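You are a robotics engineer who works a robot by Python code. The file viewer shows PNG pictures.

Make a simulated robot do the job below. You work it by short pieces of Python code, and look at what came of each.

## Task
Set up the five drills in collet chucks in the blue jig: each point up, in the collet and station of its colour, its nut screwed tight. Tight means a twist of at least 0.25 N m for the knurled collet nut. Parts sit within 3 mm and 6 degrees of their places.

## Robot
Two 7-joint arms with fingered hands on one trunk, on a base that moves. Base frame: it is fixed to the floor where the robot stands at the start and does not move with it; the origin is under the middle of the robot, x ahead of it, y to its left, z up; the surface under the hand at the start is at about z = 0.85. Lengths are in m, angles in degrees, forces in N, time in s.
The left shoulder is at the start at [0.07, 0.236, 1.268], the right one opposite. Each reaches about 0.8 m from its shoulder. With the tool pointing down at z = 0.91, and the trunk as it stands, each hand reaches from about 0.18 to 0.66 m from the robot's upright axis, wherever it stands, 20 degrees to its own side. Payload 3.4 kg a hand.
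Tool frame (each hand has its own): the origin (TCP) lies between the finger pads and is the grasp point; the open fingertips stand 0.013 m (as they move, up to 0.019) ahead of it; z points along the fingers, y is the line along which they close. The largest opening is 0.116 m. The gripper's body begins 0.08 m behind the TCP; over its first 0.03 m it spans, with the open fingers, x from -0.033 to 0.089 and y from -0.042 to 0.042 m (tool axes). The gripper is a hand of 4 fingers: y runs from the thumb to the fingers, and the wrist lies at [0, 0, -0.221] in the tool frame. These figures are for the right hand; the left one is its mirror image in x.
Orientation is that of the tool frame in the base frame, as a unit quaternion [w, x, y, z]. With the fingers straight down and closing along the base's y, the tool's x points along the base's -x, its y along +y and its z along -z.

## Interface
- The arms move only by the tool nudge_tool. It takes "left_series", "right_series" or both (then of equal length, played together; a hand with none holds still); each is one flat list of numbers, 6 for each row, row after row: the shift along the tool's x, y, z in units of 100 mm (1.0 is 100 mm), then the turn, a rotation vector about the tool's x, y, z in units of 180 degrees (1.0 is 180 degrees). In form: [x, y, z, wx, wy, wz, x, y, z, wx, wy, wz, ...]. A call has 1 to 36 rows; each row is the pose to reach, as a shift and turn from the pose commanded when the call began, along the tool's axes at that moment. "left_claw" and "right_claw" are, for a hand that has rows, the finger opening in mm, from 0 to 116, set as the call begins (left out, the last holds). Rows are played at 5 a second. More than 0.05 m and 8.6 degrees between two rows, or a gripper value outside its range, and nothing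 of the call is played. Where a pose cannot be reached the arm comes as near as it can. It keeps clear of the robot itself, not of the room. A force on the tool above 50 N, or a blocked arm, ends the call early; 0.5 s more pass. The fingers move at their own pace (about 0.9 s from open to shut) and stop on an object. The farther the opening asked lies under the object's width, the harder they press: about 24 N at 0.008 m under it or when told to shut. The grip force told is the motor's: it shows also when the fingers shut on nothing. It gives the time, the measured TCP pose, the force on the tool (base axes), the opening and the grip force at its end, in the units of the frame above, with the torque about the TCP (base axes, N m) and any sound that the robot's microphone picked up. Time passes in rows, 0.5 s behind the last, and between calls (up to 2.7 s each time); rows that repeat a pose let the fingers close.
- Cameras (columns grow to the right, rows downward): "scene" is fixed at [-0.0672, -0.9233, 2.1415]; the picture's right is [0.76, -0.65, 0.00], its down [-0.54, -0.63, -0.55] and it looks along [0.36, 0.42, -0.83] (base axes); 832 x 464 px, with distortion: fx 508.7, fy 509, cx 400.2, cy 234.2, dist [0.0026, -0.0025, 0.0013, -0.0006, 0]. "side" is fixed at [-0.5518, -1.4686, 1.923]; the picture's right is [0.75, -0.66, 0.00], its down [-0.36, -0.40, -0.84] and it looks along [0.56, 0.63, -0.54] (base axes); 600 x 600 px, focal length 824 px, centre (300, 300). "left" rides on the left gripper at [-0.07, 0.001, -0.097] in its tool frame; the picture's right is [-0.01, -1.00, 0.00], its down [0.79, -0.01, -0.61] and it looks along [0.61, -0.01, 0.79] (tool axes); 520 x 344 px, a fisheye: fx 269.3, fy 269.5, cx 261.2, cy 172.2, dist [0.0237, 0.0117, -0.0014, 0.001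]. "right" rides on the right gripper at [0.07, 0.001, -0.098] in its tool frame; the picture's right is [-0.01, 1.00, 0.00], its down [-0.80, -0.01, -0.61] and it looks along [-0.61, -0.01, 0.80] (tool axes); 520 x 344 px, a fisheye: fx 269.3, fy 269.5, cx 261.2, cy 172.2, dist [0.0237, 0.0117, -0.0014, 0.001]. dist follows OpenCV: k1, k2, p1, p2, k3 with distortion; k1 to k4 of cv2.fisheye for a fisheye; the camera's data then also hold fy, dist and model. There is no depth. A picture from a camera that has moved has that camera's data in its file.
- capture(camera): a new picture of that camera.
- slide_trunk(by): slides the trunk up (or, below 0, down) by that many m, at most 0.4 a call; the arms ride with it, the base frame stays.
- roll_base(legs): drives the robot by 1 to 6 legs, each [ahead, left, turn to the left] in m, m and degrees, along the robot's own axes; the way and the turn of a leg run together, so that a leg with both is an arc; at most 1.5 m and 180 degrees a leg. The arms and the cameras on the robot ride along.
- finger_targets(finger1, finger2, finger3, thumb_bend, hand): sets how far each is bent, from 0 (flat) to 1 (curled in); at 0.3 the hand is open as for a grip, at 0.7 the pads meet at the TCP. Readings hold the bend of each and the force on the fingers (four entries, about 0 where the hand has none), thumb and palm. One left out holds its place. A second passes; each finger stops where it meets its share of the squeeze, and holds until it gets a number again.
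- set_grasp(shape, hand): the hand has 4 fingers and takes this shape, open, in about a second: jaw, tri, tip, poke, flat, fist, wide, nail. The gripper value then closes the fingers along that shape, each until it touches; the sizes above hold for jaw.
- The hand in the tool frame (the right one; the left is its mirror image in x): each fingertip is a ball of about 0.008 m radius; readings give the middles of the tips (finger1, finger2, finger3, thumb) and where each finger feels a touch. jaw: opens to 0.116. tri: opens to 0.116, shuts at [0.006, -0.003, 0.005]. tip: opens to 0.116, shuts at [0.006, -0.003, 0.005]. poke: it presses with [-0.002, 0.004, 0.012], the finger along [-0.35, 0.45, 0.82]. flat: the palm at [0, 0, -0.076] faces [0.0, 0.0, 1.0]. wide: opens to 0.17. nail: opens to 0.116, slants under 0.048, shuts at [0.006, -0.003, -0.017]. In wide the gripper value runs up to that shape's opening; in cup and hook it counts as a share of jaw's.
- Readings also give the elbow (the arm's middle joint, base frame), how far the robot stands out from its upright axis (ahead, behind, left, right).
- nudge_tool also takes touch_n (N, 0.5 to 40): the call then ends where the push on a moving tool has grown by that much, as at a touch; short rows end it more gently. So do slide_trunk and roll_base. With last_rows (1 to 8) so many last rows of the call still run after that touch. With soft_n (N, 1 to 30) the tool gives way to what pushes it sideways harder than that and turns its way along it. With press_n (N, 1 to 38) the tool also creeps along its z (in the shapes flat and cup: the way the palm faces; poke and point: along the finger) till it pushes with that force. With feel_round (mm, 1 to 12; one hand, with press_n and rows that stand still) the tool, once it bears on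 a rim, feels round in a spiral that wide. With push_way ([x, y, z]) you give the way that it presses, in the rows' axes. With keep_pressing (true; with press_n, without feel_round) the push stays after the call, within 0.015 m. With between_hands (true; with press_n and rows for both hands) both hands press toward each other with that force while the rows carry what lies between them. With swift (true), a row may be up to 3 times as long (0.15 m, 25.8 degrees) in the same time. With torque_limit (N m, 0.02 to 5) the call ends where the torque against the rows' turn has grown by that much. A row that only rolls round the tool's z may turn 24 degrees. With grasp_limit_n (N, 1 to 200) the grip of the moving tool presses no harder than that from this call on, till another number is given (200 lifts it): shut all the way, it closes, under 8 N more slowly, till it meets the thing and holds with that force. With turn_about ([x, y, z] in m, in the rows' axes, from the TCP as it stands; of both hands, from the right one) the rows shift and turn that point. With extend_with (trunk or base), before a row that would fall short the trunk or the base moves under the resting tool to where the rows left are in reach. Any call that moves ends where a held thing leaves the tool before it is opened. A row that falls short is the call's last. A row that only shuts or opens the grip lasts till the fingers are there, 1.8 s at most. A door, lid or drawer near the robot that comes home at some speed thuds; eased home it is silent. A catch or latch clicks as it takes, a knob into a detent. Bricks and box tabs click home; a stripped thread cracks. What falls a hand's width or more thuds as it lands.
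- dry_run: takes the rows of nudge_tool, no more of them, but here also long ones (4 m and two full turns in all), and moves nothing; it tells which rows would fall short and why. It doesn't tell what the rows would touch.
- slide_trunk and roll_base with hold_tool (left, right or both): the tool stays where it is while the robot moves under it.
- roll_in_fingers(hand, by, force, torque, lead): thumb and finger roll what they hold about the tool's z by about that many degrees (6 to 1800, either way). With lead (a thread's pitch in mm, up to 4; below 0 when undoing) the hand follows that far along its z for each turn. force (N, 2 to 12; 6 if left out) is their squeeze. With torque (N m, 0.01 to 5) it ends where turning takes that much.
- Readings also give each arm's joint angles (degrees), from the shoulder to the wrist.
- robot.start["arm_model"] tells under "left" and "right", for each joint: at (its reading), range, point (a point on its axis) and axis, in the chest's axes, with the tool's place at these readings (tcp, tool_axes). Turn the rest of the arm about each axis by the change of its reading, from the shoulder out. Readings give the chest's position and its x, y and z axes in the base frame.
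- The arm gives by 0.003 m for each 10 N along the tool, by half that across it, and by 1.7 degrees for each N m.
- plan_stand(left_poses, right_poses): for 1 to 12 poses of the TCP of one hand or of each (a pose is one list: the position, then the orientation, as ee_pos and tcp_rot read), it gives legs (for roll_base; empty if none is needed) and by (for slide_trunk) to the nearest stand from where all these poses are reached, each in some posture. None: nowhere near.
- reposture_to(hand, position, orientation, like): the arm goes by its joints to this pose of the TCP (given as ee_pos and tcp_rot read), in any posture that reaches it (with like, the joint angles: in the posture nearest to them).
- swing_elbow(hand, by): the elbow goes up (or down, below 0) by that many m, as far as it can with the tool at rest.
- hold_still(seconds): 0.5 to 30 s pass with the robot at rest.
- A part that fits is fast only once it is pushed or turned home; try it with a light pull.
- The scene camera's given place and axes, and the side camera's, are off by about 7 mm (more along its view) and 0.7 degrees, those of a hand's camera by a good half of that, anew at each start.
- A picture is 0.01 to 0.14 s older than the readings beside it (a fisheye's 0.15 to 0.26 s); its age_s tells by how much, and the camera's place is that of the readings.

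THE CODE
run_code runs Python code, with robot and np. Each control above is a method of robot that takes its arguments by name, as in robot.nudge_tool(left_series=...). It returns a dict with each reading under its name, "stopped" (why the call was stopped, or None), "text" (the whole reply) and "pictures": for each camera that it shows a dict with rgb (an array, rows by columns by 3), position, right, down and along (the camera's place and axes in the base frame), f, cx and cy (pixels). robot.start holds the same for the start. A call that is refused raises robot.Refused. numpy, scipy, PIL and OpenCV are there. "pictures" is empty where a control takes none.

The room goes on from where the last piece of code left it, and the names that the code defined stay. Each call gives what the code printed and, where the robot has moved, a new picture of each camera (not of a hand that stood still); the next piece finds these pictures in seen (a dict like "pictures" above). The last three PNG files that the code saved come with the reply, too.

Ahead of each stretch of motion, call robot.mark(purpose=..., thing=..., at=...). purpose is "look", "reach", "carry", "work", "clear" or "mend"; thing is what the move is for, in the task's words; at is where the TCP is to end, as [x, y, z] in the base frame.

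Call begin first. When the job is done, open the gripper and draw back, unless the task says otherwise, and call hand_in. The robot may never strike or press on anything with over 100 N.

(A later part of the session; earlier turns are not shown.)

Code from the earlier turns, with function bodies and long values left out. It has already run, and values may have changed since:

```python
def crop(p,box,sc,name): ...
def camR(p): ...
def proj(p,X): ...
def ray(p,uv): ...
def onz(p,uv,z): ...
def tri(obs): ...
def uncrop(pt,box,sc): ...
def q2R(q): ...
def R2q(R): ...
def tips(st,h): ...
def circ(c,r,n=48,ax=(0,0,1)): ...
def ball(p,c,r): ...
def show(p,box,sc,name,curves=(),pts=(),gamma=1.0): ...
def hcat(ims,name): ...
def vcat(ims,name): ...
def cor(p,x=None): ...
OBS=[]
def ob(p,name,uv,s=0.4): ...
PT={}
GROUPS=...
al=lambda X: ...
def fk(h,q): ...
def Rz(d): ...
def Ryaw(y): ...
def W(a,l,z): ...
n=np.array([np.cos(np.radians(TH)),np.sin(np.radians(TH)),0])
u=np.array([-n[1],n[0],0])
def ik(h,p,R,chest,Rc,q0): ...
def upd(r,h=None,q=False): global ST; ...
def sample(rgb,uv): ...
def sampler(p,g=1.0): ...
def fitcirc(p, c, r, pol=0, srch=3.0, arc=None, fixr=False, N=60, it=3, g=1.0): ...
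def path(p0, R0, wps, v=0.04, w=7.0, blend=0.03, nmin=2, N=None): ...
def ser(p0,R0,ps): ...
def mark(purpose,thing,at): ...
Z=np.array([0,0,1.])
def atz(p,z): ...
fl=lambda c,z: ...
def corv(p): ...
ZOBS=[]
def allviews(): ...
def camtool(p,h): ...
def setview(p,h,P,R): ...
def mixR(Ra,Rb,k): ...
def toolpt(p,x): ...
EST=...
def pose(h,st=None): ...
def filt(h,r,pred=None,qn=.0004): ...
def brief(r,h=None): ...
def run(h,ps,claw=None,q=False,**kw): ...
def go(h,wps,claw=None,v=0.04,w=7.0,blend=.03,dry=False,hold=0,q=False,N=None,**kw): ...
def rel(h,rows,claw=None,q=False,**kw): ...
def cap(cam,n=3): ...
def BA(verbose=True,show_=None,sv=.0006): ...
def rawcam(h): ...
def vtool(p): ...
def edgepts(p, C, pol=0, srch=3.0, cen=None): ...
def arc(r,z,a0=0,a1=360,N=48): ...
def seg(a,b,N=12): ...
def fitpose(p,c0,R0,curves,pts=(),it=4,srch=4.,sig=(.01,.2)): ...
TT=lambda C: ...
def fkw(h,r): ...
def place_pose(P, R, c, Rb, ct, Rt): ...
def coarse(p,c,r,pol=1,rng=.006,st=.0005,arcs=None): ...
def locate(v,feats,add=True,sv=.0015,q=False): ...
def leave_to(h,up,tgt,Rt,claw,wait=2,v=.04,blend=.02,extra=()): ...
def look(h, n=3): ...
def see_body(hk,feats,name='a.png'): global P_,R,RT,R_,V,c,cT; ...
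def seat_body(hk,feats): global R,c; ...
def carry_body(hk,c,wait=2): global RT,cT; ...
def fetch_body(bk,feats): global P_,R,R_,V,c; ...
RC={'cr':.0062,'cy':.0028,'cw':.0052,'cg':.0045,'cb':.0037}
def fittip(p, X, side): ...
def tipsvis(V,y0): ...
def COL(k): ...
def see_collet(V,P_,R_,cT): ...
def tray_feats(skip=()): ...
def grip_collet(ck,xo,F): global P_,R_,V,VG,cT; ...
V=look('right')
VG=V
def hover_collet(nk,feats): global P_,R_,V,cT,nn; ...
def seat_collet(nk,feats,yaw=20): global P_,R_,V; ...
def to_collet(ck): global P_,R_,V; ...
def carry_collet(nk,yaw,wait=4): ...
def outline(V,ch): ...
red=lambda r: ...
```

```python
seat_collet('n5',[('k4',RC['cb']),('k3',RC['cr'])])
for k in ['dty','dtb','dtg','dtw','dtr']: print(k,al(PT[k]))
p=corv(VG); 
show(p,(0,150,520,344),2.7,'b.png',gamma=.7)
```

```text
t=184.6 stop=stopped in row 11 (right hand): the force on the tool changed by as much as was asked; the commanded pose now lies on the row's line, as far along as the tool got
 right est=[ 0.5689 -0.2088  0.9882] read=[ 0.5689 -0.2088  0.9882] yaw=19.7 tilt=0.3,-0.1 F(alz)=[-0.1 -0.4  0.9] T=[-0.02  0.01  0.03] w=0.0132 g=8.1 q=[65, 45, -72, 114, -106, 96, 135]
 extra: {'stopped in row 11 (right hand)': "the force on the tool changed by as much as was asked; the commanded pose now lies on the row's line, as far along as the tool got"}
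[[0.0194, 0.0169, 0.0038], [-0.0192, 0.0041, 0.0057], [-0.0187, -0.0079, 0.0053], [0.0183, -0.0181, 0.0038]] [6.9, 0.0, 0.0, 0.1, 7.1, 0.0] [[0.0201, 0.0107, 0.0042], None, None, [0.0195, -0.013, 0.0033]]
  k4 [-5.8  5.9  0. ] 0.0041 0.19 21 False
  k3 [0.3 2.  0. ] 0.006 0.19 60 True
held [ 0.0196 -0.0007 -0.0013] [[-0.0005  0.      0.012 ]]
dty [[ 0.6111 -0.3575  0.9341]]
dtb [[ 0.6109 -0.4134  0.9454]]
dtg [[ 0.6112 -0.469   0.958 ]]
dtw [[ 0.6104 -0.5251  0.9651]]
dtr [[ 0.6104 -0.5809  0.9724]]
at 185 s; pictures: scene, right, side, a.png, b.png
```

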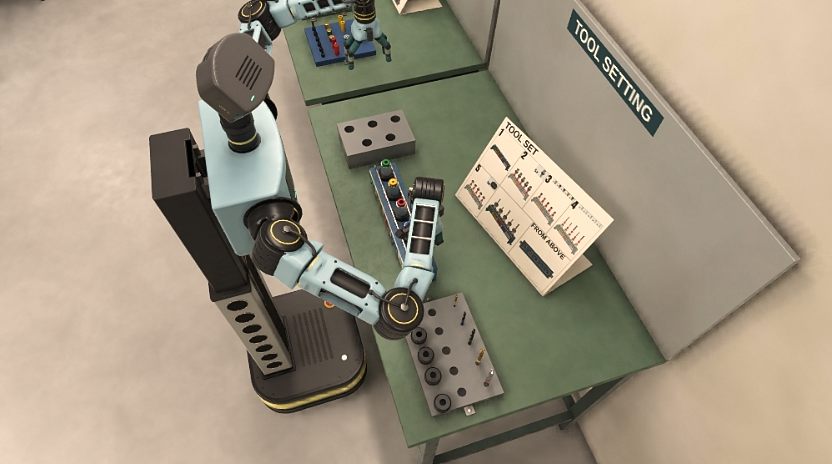

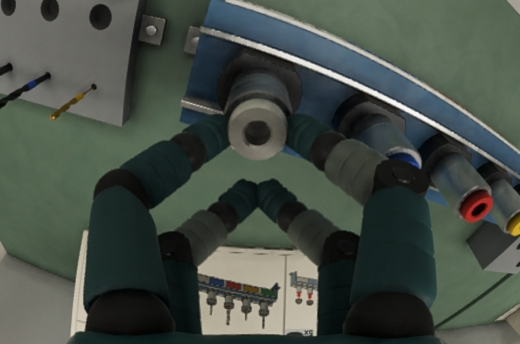

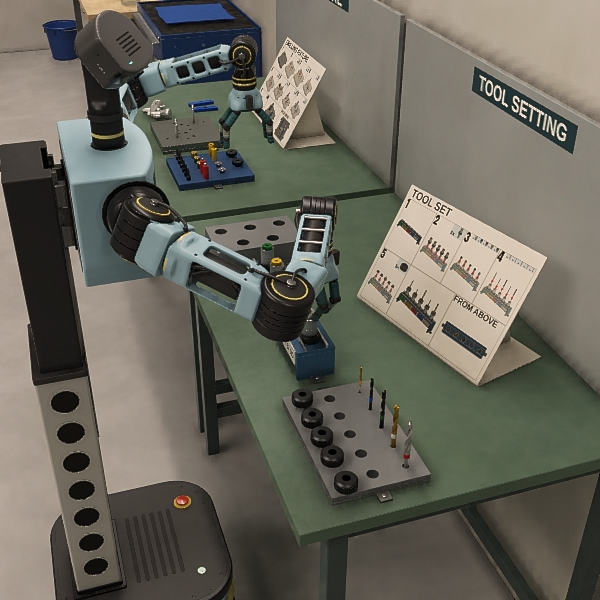

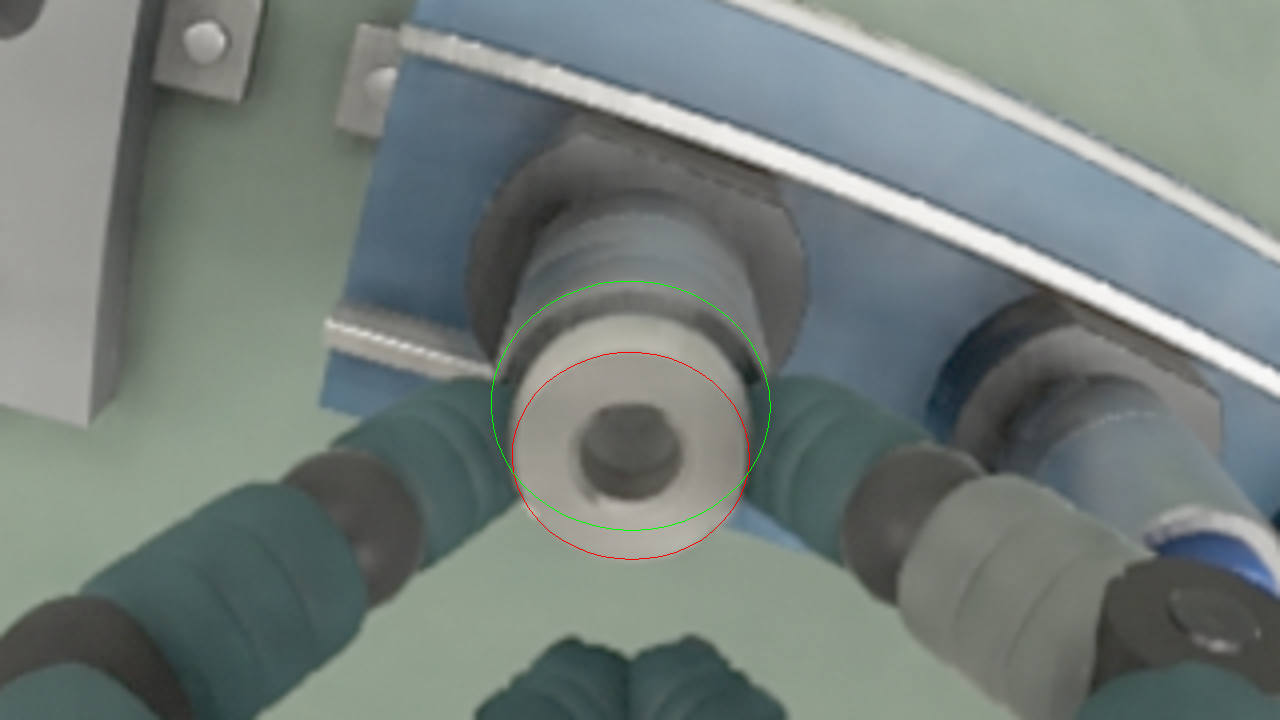

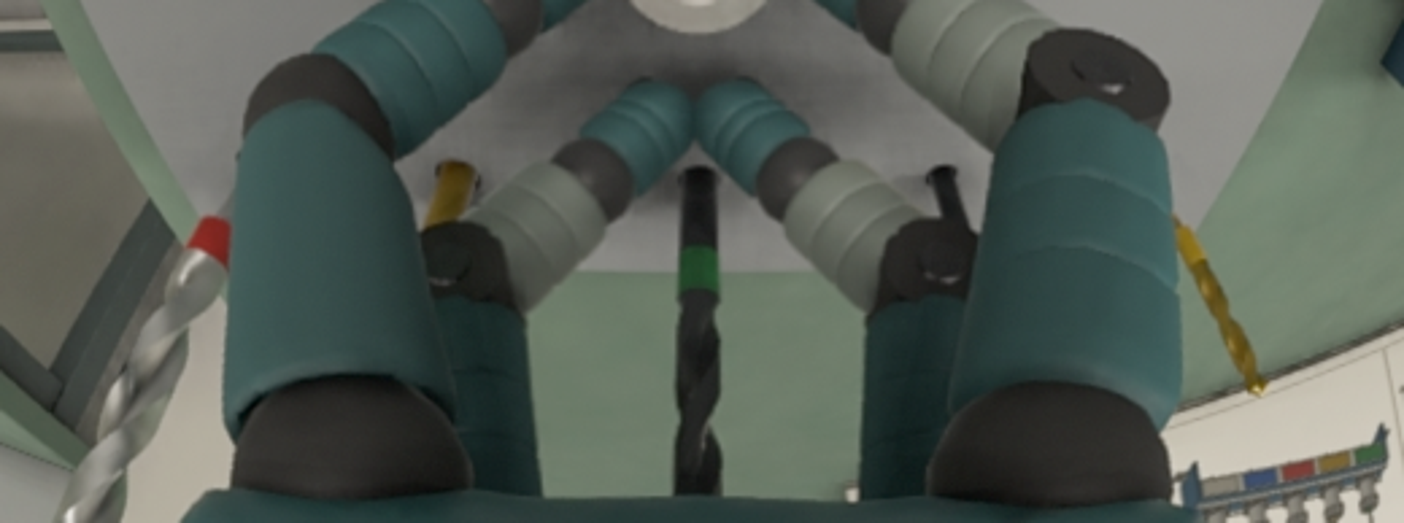

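```python
def tool2w(V,X): return V['P']+np.atleast_2d(X)@V['R'].T
p=cor(VG)
cv=[]
for y in (.03,.04,.05,.06):
    for s in (1,-1): cv.append(tool2w(VG,[(.019,s*y,z) for z in np.linspace(.01,-.08,10)]))
for z in (0,-.02,-.04,-.06): cv.append(tool2w(VG,[(.019,y,z) for y in np.linspace(-.07,.07,15)]))
show(p,(0,60,520,344),2.7,'a.png',cv,gamma=.55)
s_=cap('side',3); VL=cap('left',3); P,R=pose('right')
cv=[P+np.array([(x,y,z) for x,y,z in L])@R.T for L in [[(.019,0,z) for z in (.005,-.08)],[(.019,y,-.076) for y in (-.04,.04)],[(x,0,-.076) for x in (-.033,.089)]]]
hcat([show(cor(s_),(270,200,380,350),6,None,cv,gamma=.6),show(cor(VL),(180,244,330,344),5,None,gamma=.6)],'b.png')
```

```text
at 185 s; pictures: a.png, b.png
```

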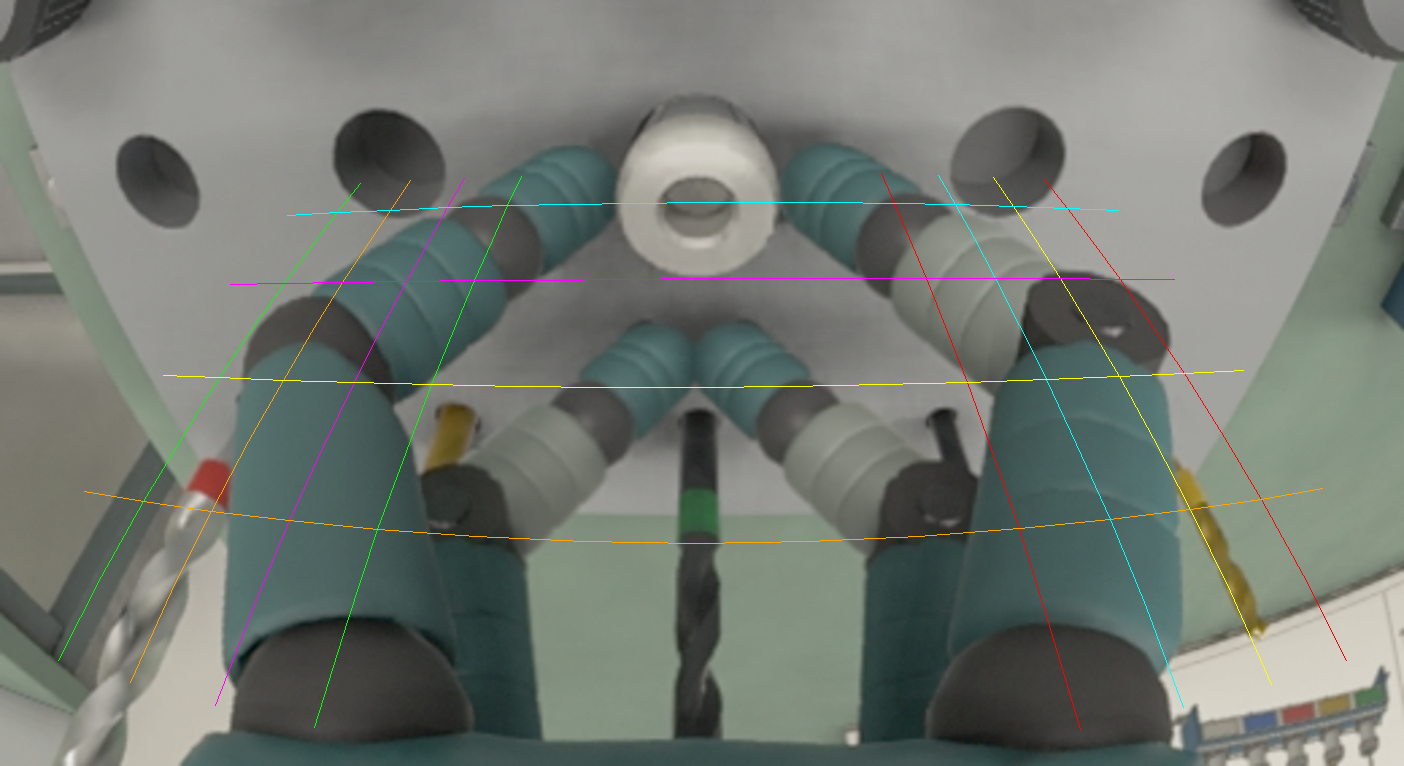

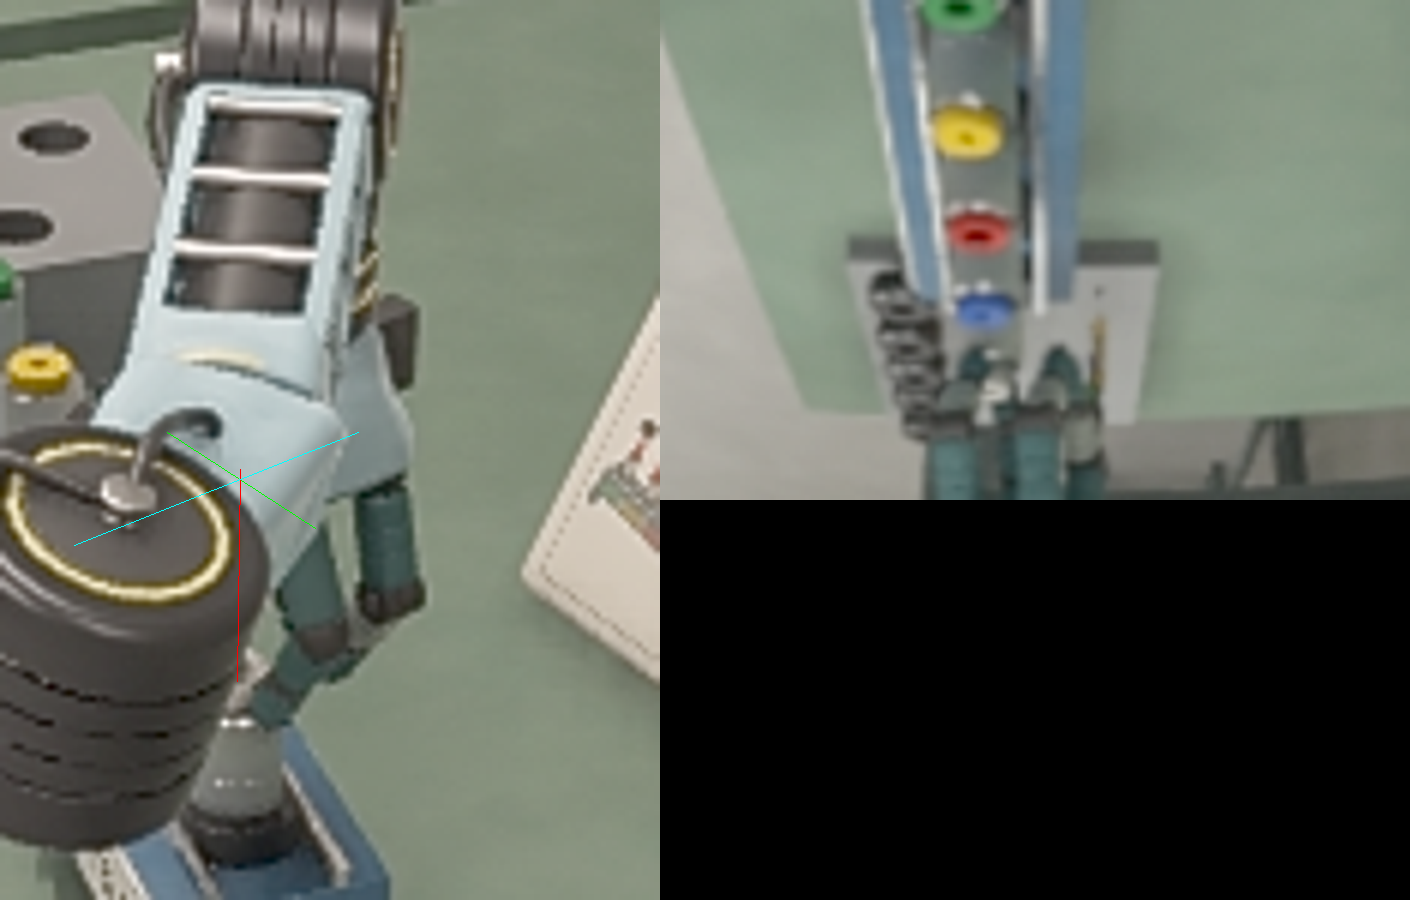

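```python
print(al(onz(cor(s_),[(358,297),(478,385)],.854)))
XO=.0175
mark('reach','red drill',PT['dtr']+XO*n-Z*.010)
leave_to('right',1.03,atz(PT['dtr']+XO*n,1.0),Ryaw(0),38,wait=2,blend=.03,extra=[(W(.60,-.36,1.03),Ryaw(0))])
V=look('right',5); p=cor(V); print(al(V['P']))
DR={'r':.006,'w':.005,'g':.00425,'b':.0034,'y':.0025}
cv=[circ(PT['db'+k],DR[k]+.001) for k in DR]+[np.array([PT['db'+k],PT['dt'+k]]) for k in DR]
show(p,(200,0,520,200),4.4,'a.png',cv,pts=[PT['tC'],PT['tB']],gamma=.7)
VL=cap('left',3); s_=cap('side',3); PT['k5']=PT['n5']+Z*.0065
cv=[circ(PT['k%d'%i],.012) for i in range(1,6)]
hcat([show(cor(s_),(245,235,335,355),7,None,cv,gamma=.7),show(cor(VL),(215,225,275,335),7.6,None,cv,gamma=.7)],'c.png')
```

```text
[[ 0.7518  0.0025  0.854 ]
 [ 0.8611 -0.3971  0.854 ]]
t=190.2 stop=None
 right est=[ 0.629  -0.5798  1.0008] read=[ 0.6303 -0.5786  1.0016] yaw=-0.0 tilt=-0.1,-0.0 F(alz)=[-0.5 -1.5  0.2] T=[0.02 0.02 0.  ] w=0.0381 g=0.1 q=[62, 71, -61, 73, -99, 90, 89]
[[ 0.6283 -0.5793  1.0018]]
at 190 s; pictures: scene, right, side, a.png, c.png
```

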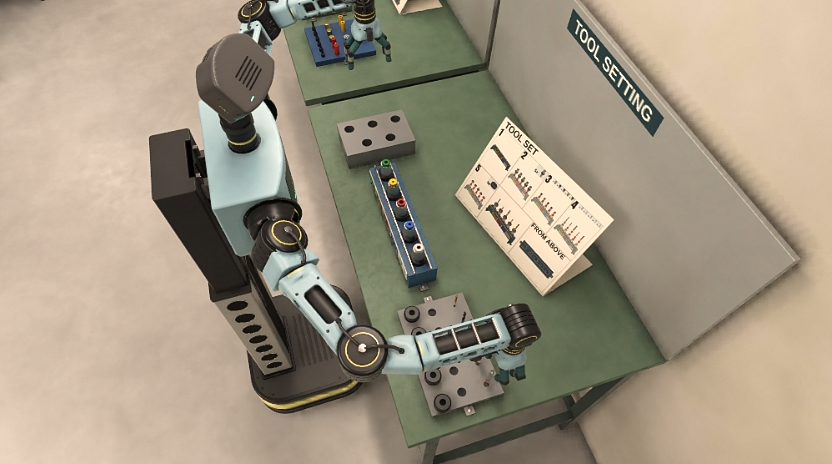

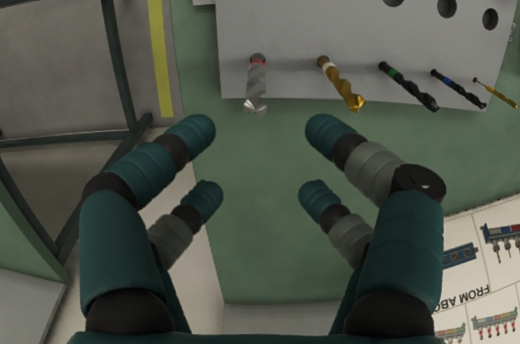

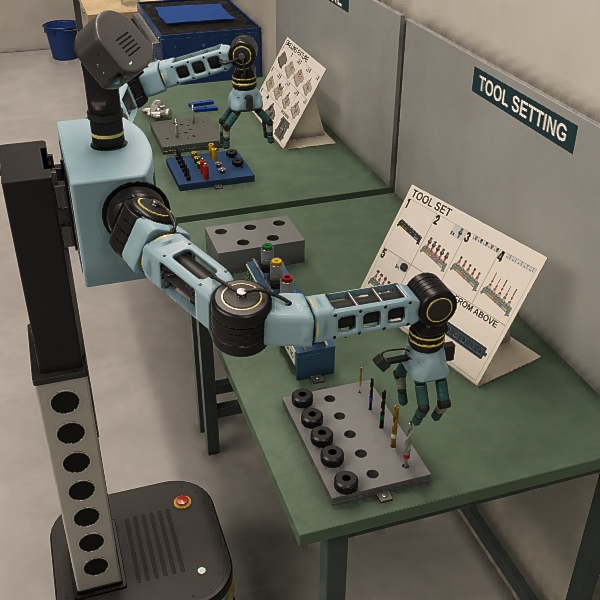

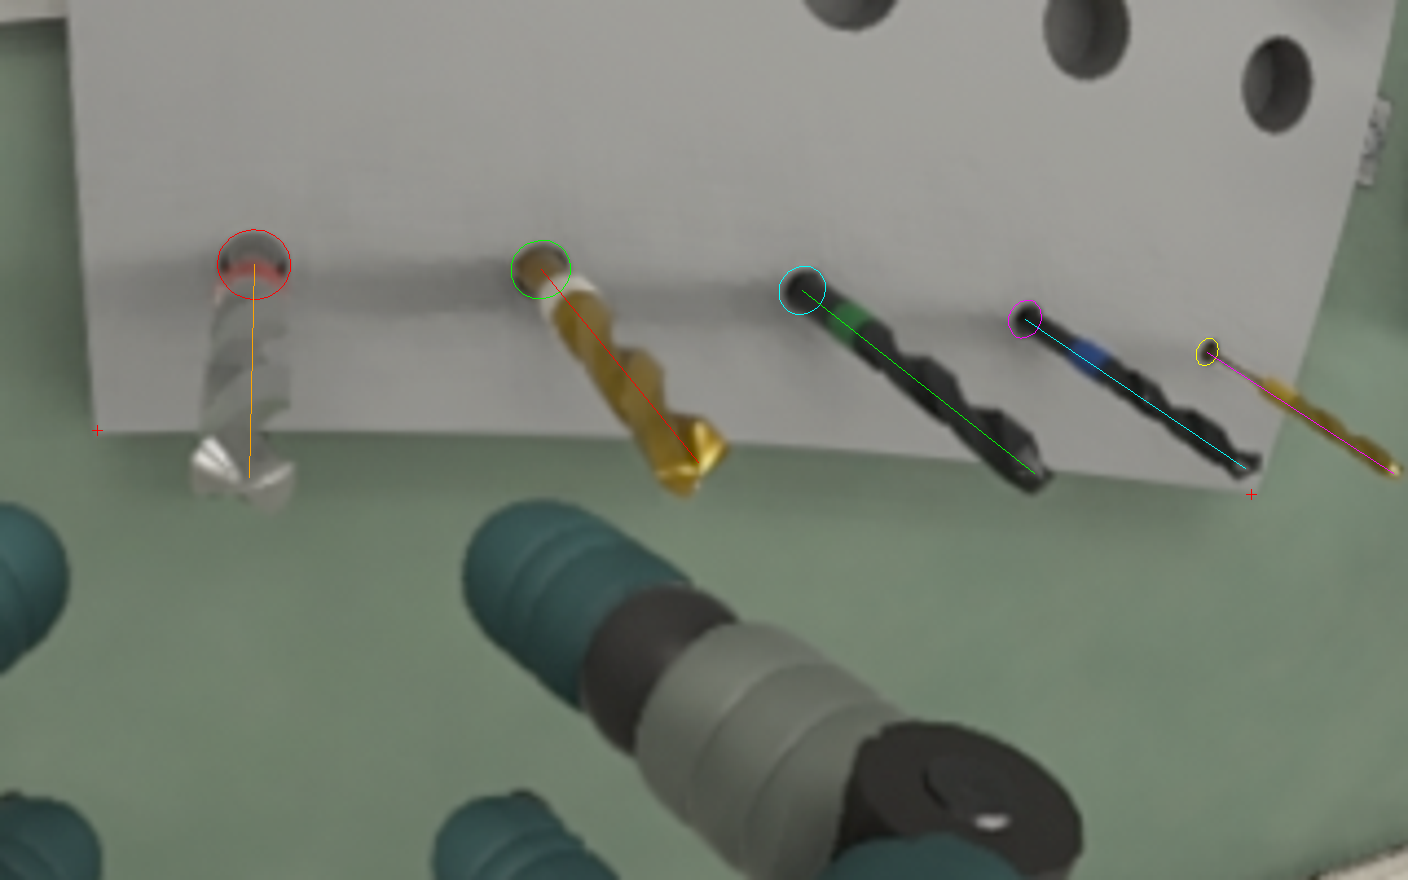

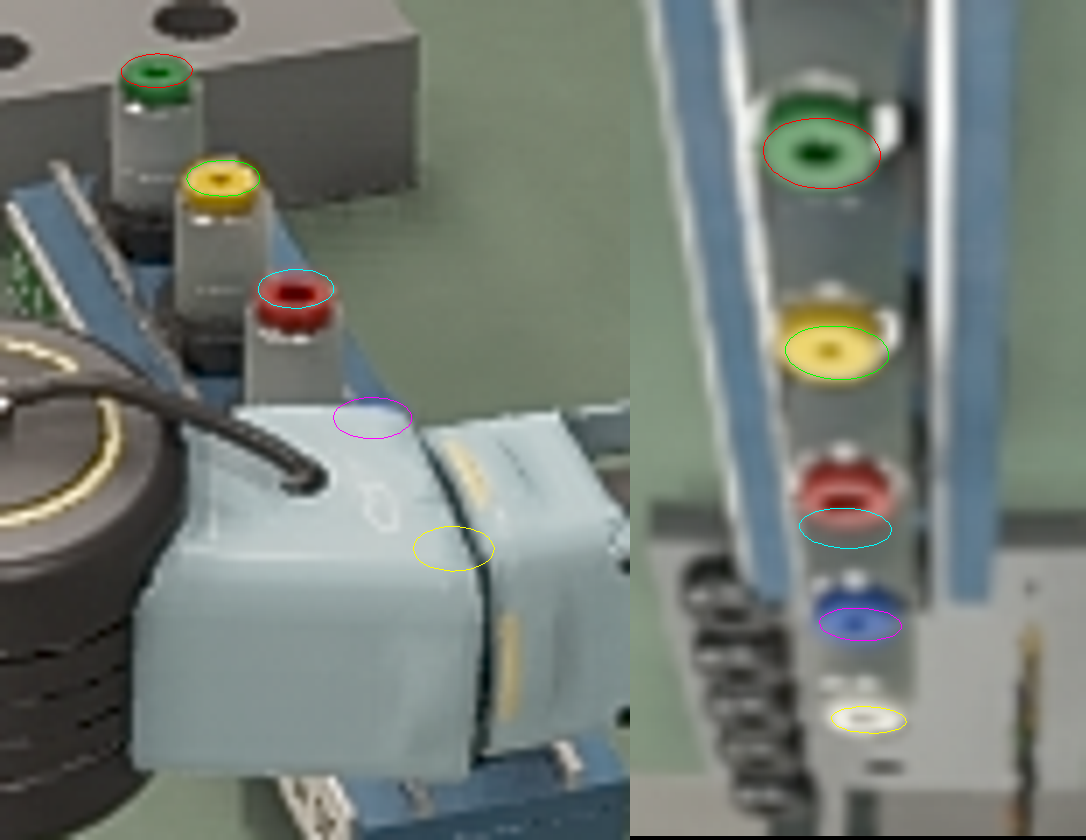

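```python
GROUPS.append(['k%d'%i for i in range(1,6)]); GROUPS[4]+=['e%d'%i for i in range(1,6)]
for i in range(1,6):
    PT['k%d'%i]=PT['n%d'%i]+Z*.0065
def tie():
    ZOBS[:]=[]
    seen_={o[1] for o in OBS}
    for i in range(1,6):
        if 'k%d'%i in seen_:
            for ax in (n,u): ZOBS.append(('k%d'%i,'n%d'%i,ax,0,.0004))
            ZOBS.append(('k%d'%i,'n%d'%i,Z,.0065,.002))
tie()
for i,k in enumerate(['cr','cy','cw','cg','cb']): PT['e%d'%(i+1)]=atz(PT[k],PT['dbr'][2])
def drill_holes(V,keys,empty=()):
    p=cor(V)
    for k in keys:
        d=p['position']-PT['db'+k]; az=np.degrees(np.arctan2(d@u,d@n))
        ar=(0,360) if k in empty else (az-105,az+105)
        c0=coarse(p,PT['db'+k],DR[k]+.001,rng=.003,arcs=ar)
        c,r_,e,m=fitcirc(p,c0,DR[k]+.001,pol=1,srch=1.5,arc=ar,fixr=True); print(' hole',k,(al(c-PT['db'+k])[0]*1000).round(1),round(e,2),m)
        if e<.3 and m>20: ob(V,'db'+k,proj(p,c)[0],.35)
drill_holes(V,'rwgby')
bx=(200,0,520,200)
for k,c in [('dtr',(244,478)),('dtw',(694,461)),('dtg',(1034,470)),('dtb',(1246,465)),('dty',(1395,470)),('tC',(95,432)),('tB',(1259,490))]: ob(V,k,uncrop(c,bx,4.4),.6)
p=cor(V)
for k in ['e1','e2']:
    c,r_,e,m=fitcirc(p,PT[k],.0117,pol=1,srch=3); print(k,al(c-PT[k])*1000,r_,e); ob(V,k,proj(p,c)[0],.25)
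    ZOBS_E=[(k,{'e1':'cr','e2':'cy'}[k],ax,0,.0005) for ax in (n,u)]; 
def tie():
    ZOBS[:]=[]
    seen_={o[1] for o in OBS}
    for i in range(1,6):
        if 'k%d'%i in seen_:
            for ax in (n,u): ZOBS.append(('k%d'%i,'n%d'%i,ax,0,.0004))
            ZOBS.append(('k%d'%i,'n%d'%i,Z,.0065,.002))
        if 'e%d'%i in seen_:
            for ax in (n,u): ZOBS.append(('e%d'%i,['cr','cy','cw','cg','cb'][i-1],ax,0,.0005))
tie(); BA(True,['d','k'],sv=.001); P_,R_=vtool(V); EST['right']=[P_,R_,.0006**2]; print(al(P_))
```

```text
hole r [ 0.4 -0.2  0. ] 0.1 35
 hole w [0.5 0.4 0. ] 0.11 35
 hole g [0.3 1.2 0. ] 0.17 35
 hole b [0.2 1.4 0. ] 0.18 35
 hole y [-0.   1.4  0. ] 0.11 35
e1 [[-0.4305  0.4258  0.    ]] 0.011131952315956622 0.09839497518884749
e2 [[-0.4715  0.206   0.    ]] 0.011231116295842352 0.08579587000667038
tool left [-0.019 -0.03   0.005] [-0.5 -0.9]
tool left [0.019 0.03  0.005] [-0.   0.6]
tool left [ 0.019 -0.03   0.005] [-0.7  0.2]
tool left [-0.019  0.03   0.005] [ 0.1 -0.9]
tool right [0.019 0.026 0.005] [ 0.1 -1. ]
tool right [-0.019  0.026  0.005] [0.1 0.3]
tool right [-0.019 -0.026  0.005] [-0.6  0.6]
tool right [ 0.019 -0.026  0.005] [-0.9 -0.6]
chi2 236.1834401141936 646 [('side', 'tB', [-2.4, -0.5])]
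scene [-4.2  2.6 -6.5] [-0.67 -0.21  0.13] [3.2 2.9 1.6]
side [4.5 0.9 1.4] [0.13 0.27 0.14] [2.6 2.6 2.7]
left [2.  1.  8.9] [-0.19 -0.29 -0.26] [0.2 0.3 0.4]
right [ 0.3 -3.5 -0.7] [ 0.13  0.11 -0.18] [0.2 0.3 0.4]
dbb [ 0.6106 -0.4135  0.8691] [0.5 0.4 0.6]
dbg [ 0.6106 -0.4695  0.8691] [0.5 0.4 0.6]
dbr [ 0.6107 -0.582   0.8691] [0.5 0.5 0.6]
dbw [ 0.6107 -0.5257  0.8691] [0.5 0.5 0.6]
dby [ 0.6107 -0.3573  0.8691] [0.5 0.4 0.6]
dtb [ 0.6106 -0.4135  0.9447] [1.1 1.  1.4]
dtg [ 0.611  -0.4692  0.9575] [0.8 0.6 1.1]
dtr [ 0.6103 -0.5815  0.9725] [0.7 0.6 1.3]
dtw [ 0.6104 -0.5257  0.9646] [0.8 0.5 1.2]
dty [ 0.6108 -0.3578  0.9336] [0.7 0.6 0.8]
k3 [ 0.5513 -0.059   0.9854] [0.4 0.5 0.9]
k4 [ 0.5507 -0.1382  0.9854] [0.4 0.4 0.9]
[[ 0.6285 -0.5793  1.0012]]
at 190 s; pictures: none, as the robot has not moved
```

```python
def dtop(k): return atz((PT['dt'+k]+2*PT['db'+k])/3,PT['dt'+k][2])
go('right',[(dtop('r')+XO*n-Z*.0095,Ryaw(0))],claw=26,N=5)
V=look('right',4); drill_holes(V,'rwgby'); BA(False,sv=.001); P_,R_=vtool(V); EST['right']=[P_,R_,.0006**2]; p=corv(V)
print('drill top in tool',R_.T@(dtop('r')-P_), tipsvis(V,.021))
def dcurves(k,top,foot,r=None):
    r=r or DR[k]; ax=(top-foot)/np.linalg.norm(top-foot)
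    return [circ(top-ax*.3*2*r,r,ax=ax),circ(foot,r,ax=ax),np.array([top,foot])]
show(p,(200,40,400,200),7,'a.png',dcurves('r',dtop('r'),PT['dbr'])+dcurves('w',dtop('w'),PT['dbw']),gamma=.7)
```

```text
t=191.7 stop=None
 right est=[ 0.6287 -0.5825  0.9622] read=[ 0.6299 -0.5839  0.9608] yaw=-0.0 tilt=-0.0,0.0 F(alz)=[0.8 0.4 0.2] T=[-0.   -0.02 -0.01] w=0.0241 g=0.1 q=[58, 70, -62, 69, -99, 84, 88]
 hole r [0.6 0.8 0. ] 0.19 35
 hole w [0.7 0.6 0. ] 0.12 35
 hole g [0.7 0.4 0. ] 0.23 35
 hole b [0.6 0.1 0. ] 0.16 35
 hole y [ 0.6 -0.5  0. ] 0.19 35
drill top in tool [ 0.0176  0.0016 -0.0104] [[ 0.019   0.0203  0.0042  0.0768]
 [-0.019   0.0203  0.0054  0.1077]
 [-0.019  -0.0201  0.0054  0.095 ]
 [ 0.019  -0.0196  0.0046  0.115 ]]
at 192 s; pictures: scene, right, side, a.png
```

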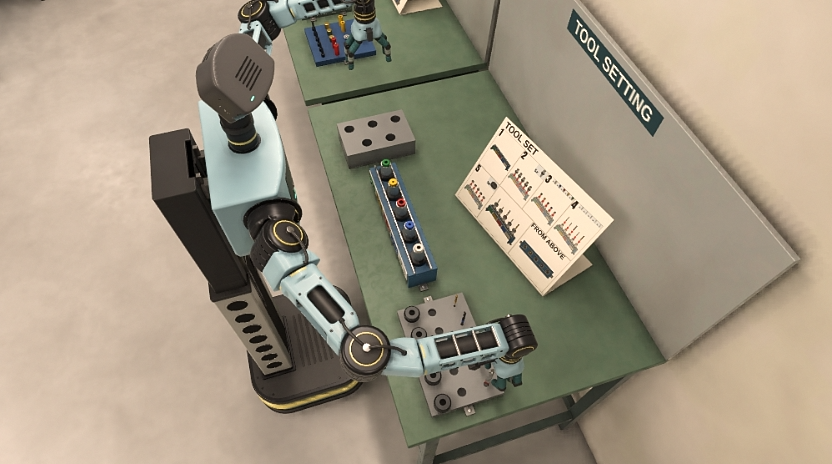

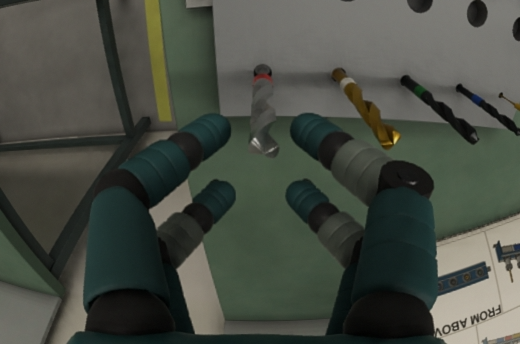

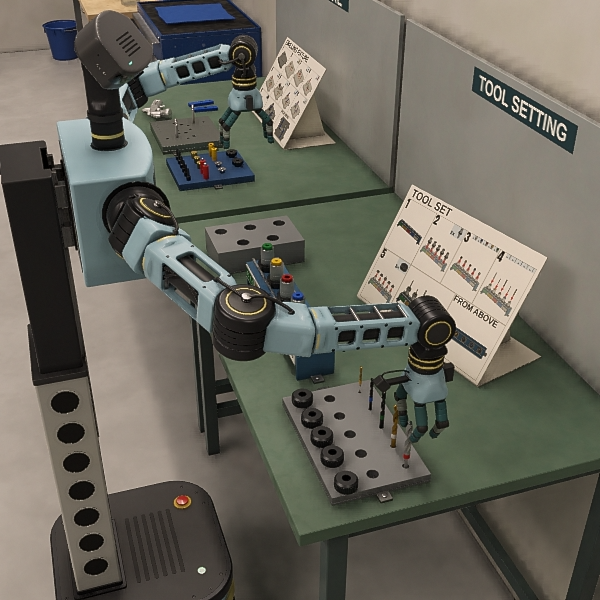

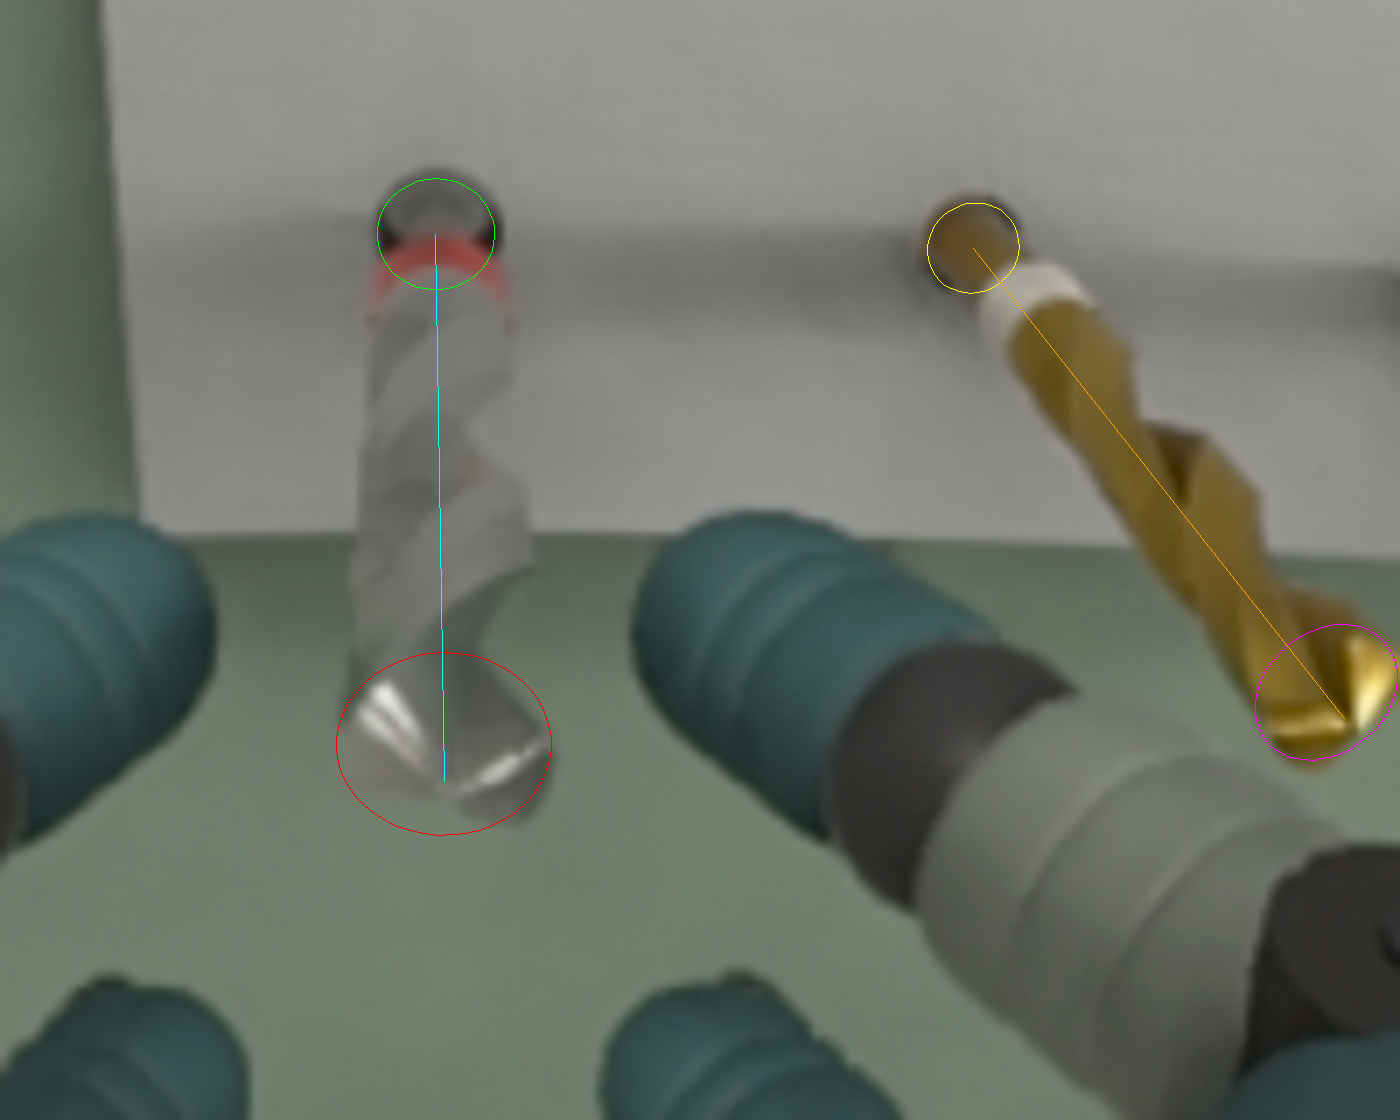

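```python
VB=V; d=.0013*u
r=rel('right',[d]*9,claw=0,grasp_limit_n=5)
print(r['right_fingertips'],r['right_finger forces'],r.get('right_touch'))
V=look('right',4); drill_holes(V,'wgby'); BA(False,sv=.001); P_,R_=vtool(V); EST['right']=[P_,R_,.0006**2]; p=corv(V); VG=V
print('drill top in tool',R_.T@(dtop('r')-P_))
show(p,(200,40,400,200),7,'a.png',dcurves('r',dtop('r'),PT['dbr'])+dcurves('w',dtop('w'),PT['dbw']),gamma=.7)
```

```text
t=193.5 stop=None
 right est=[ 0.6282 -0.5817  0.9619] read=[ 0.6281 -0.5813  0.9615] yaw=-0.0 tilt=-0.1,0.1 F(alz)m=[0.2 0.  0.3] T=[-0.02  0.    0.01] w=0.0024 g=3.0 q=[58, 70, -62, 70, -99, 84, 88]
[[0.0187, 0.0133, 0.0044], [-0.0191, 0.0081, 0.0037], [-0.0194, -0.0051, 0.0049], [0.0189, -0.0113, 0.0046]] [3.7, 0.0, 0.0, 0.1, 3.5, 0.0] [[0.0172, 0.0077, 0.0055], None, None, [0.017, -0.0053, 0.0045]]
 hole w [-0.2  0.3  0. ] 0.21 35
 hole g [0.1 0.4 0. ] 0.19 35
 hole b [0.1 0.8 0. ] 0.19 35
 hole y [-0.1  0.8  0. ] 0.2 35
drill top in tool [ 0.0178 -0.0003 -0.012 ]
at 194 s; pictures: scene, right, side, a.png
```

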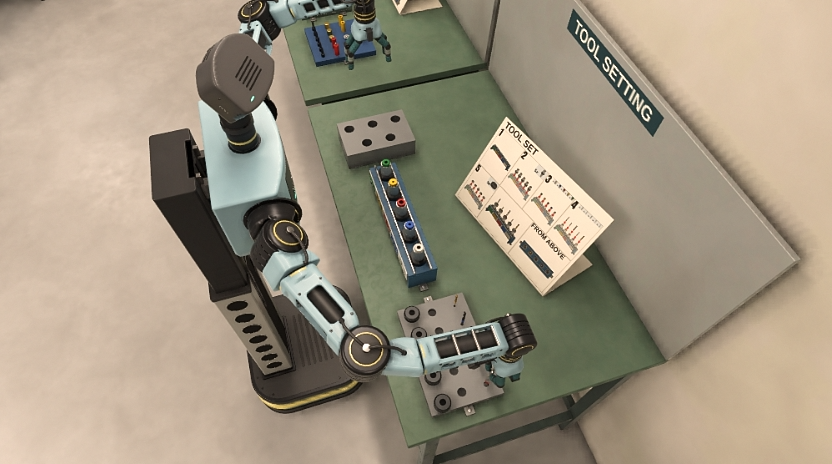

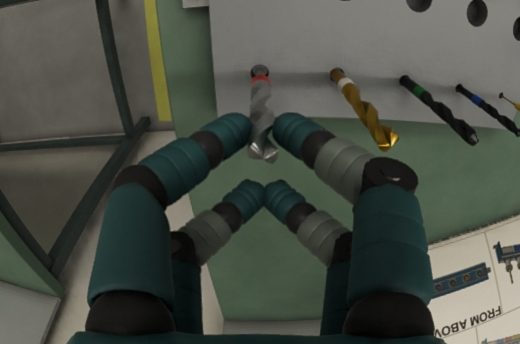

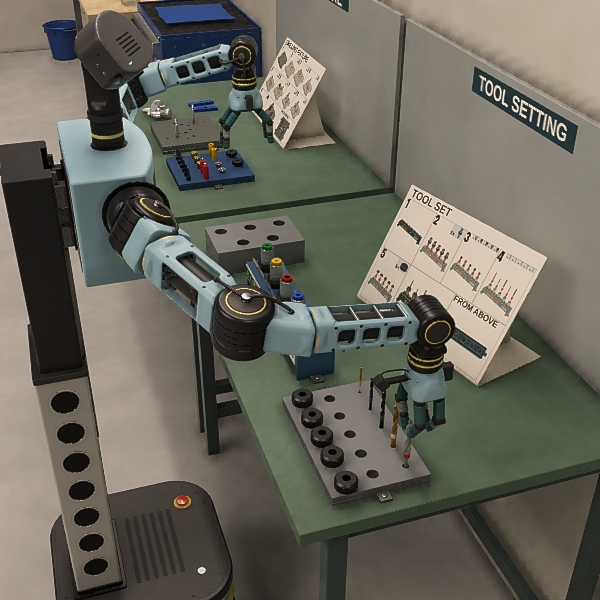

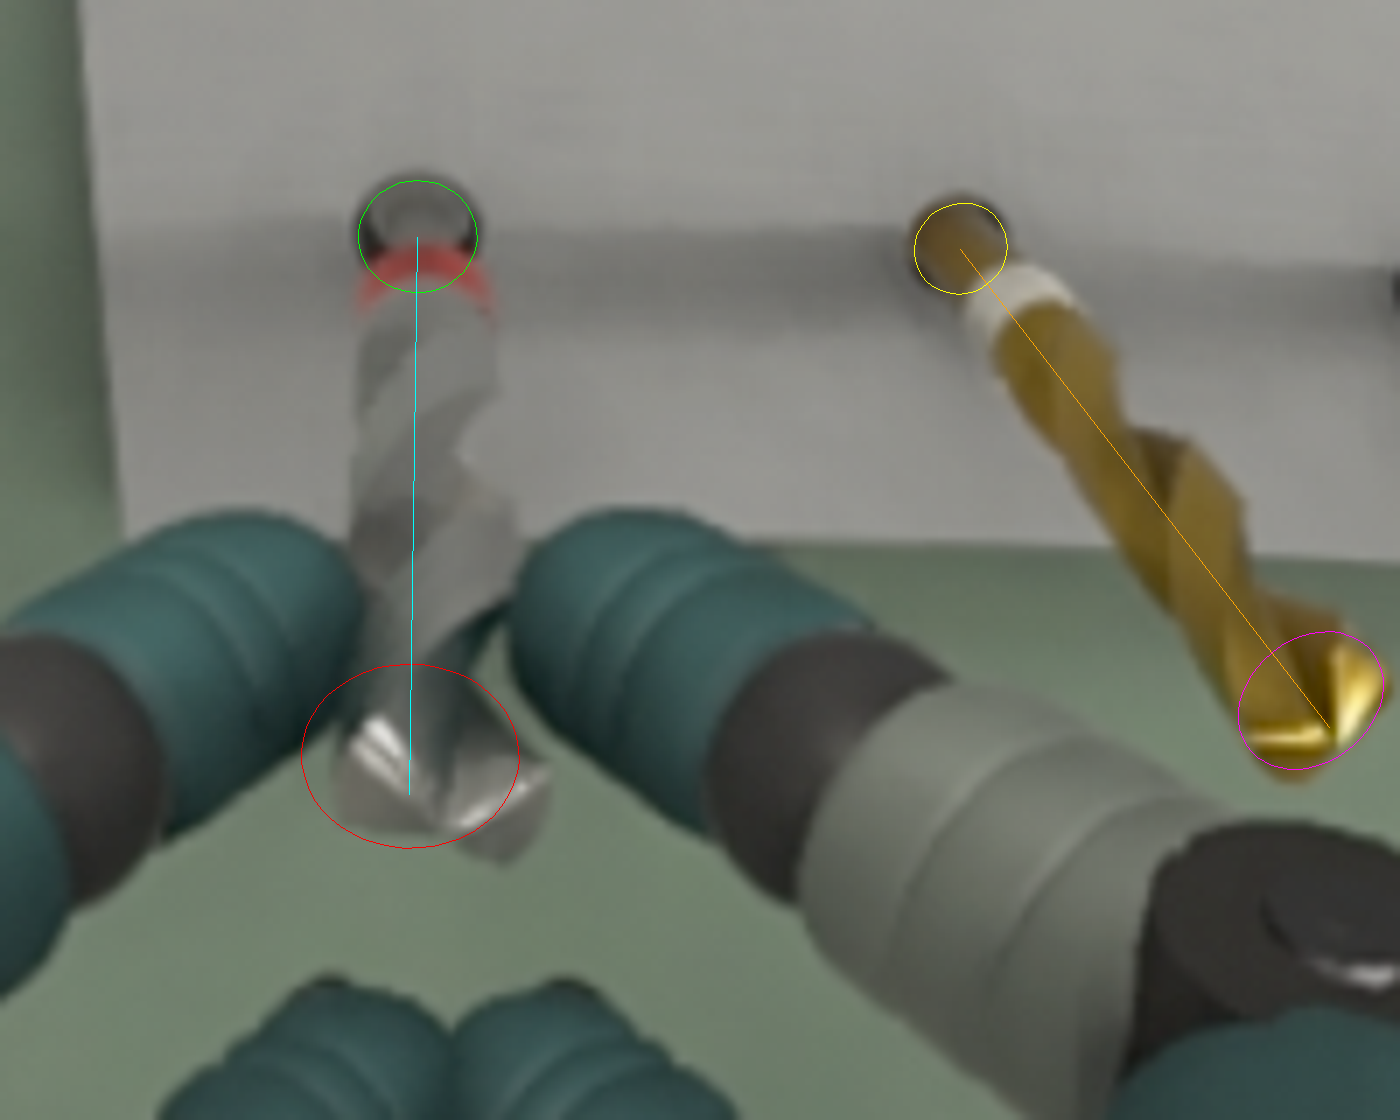

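```python
mark('carry','red drill to the red collet',PT['k3']+XO*n+Z*.08)
r=rel('right',[Z*z for z in (.001,.003,.006,.008,.009)])
print(r['right_fingertips'],r['right_finger forces'],r.get('right_touch'))
V=look('right',4)
hcat([show(VG,(225,50,305,175),7,None,gamma=.7),show(V,(225,50,305,175),7,None,gamma=.7)],'a.png')
```

```text
t=195.1 stop=None
 right est=[ 0.6283 -0.582   0.9699] read=[ 0.6281 -0.5834  0.9707] yaw=-0.1 tilt=-0.2,0.1 F(alz)=[-0.5 -0.  -0.5] T=[-0.04  0.    0.01] w=0.0037 g=4.5 q=[59, 70, -62, 70, -99, 85, 88]
[[0.0187, 0.0133, 0.0044], [-0.0191, 0.0081, 0.0037], [-0.0194, -0.0051, 0.0049], [0.0189, -0.0113, 0.0046]] [4.6, 0.0, 0.0, 0.1, 4.4, 0.0] [[0.0165, 0.007, 0.0053], None, None, [0.0174, -0.0052, 0.0045]]
at 195 s; pictures: scene, right, side, a.png
```

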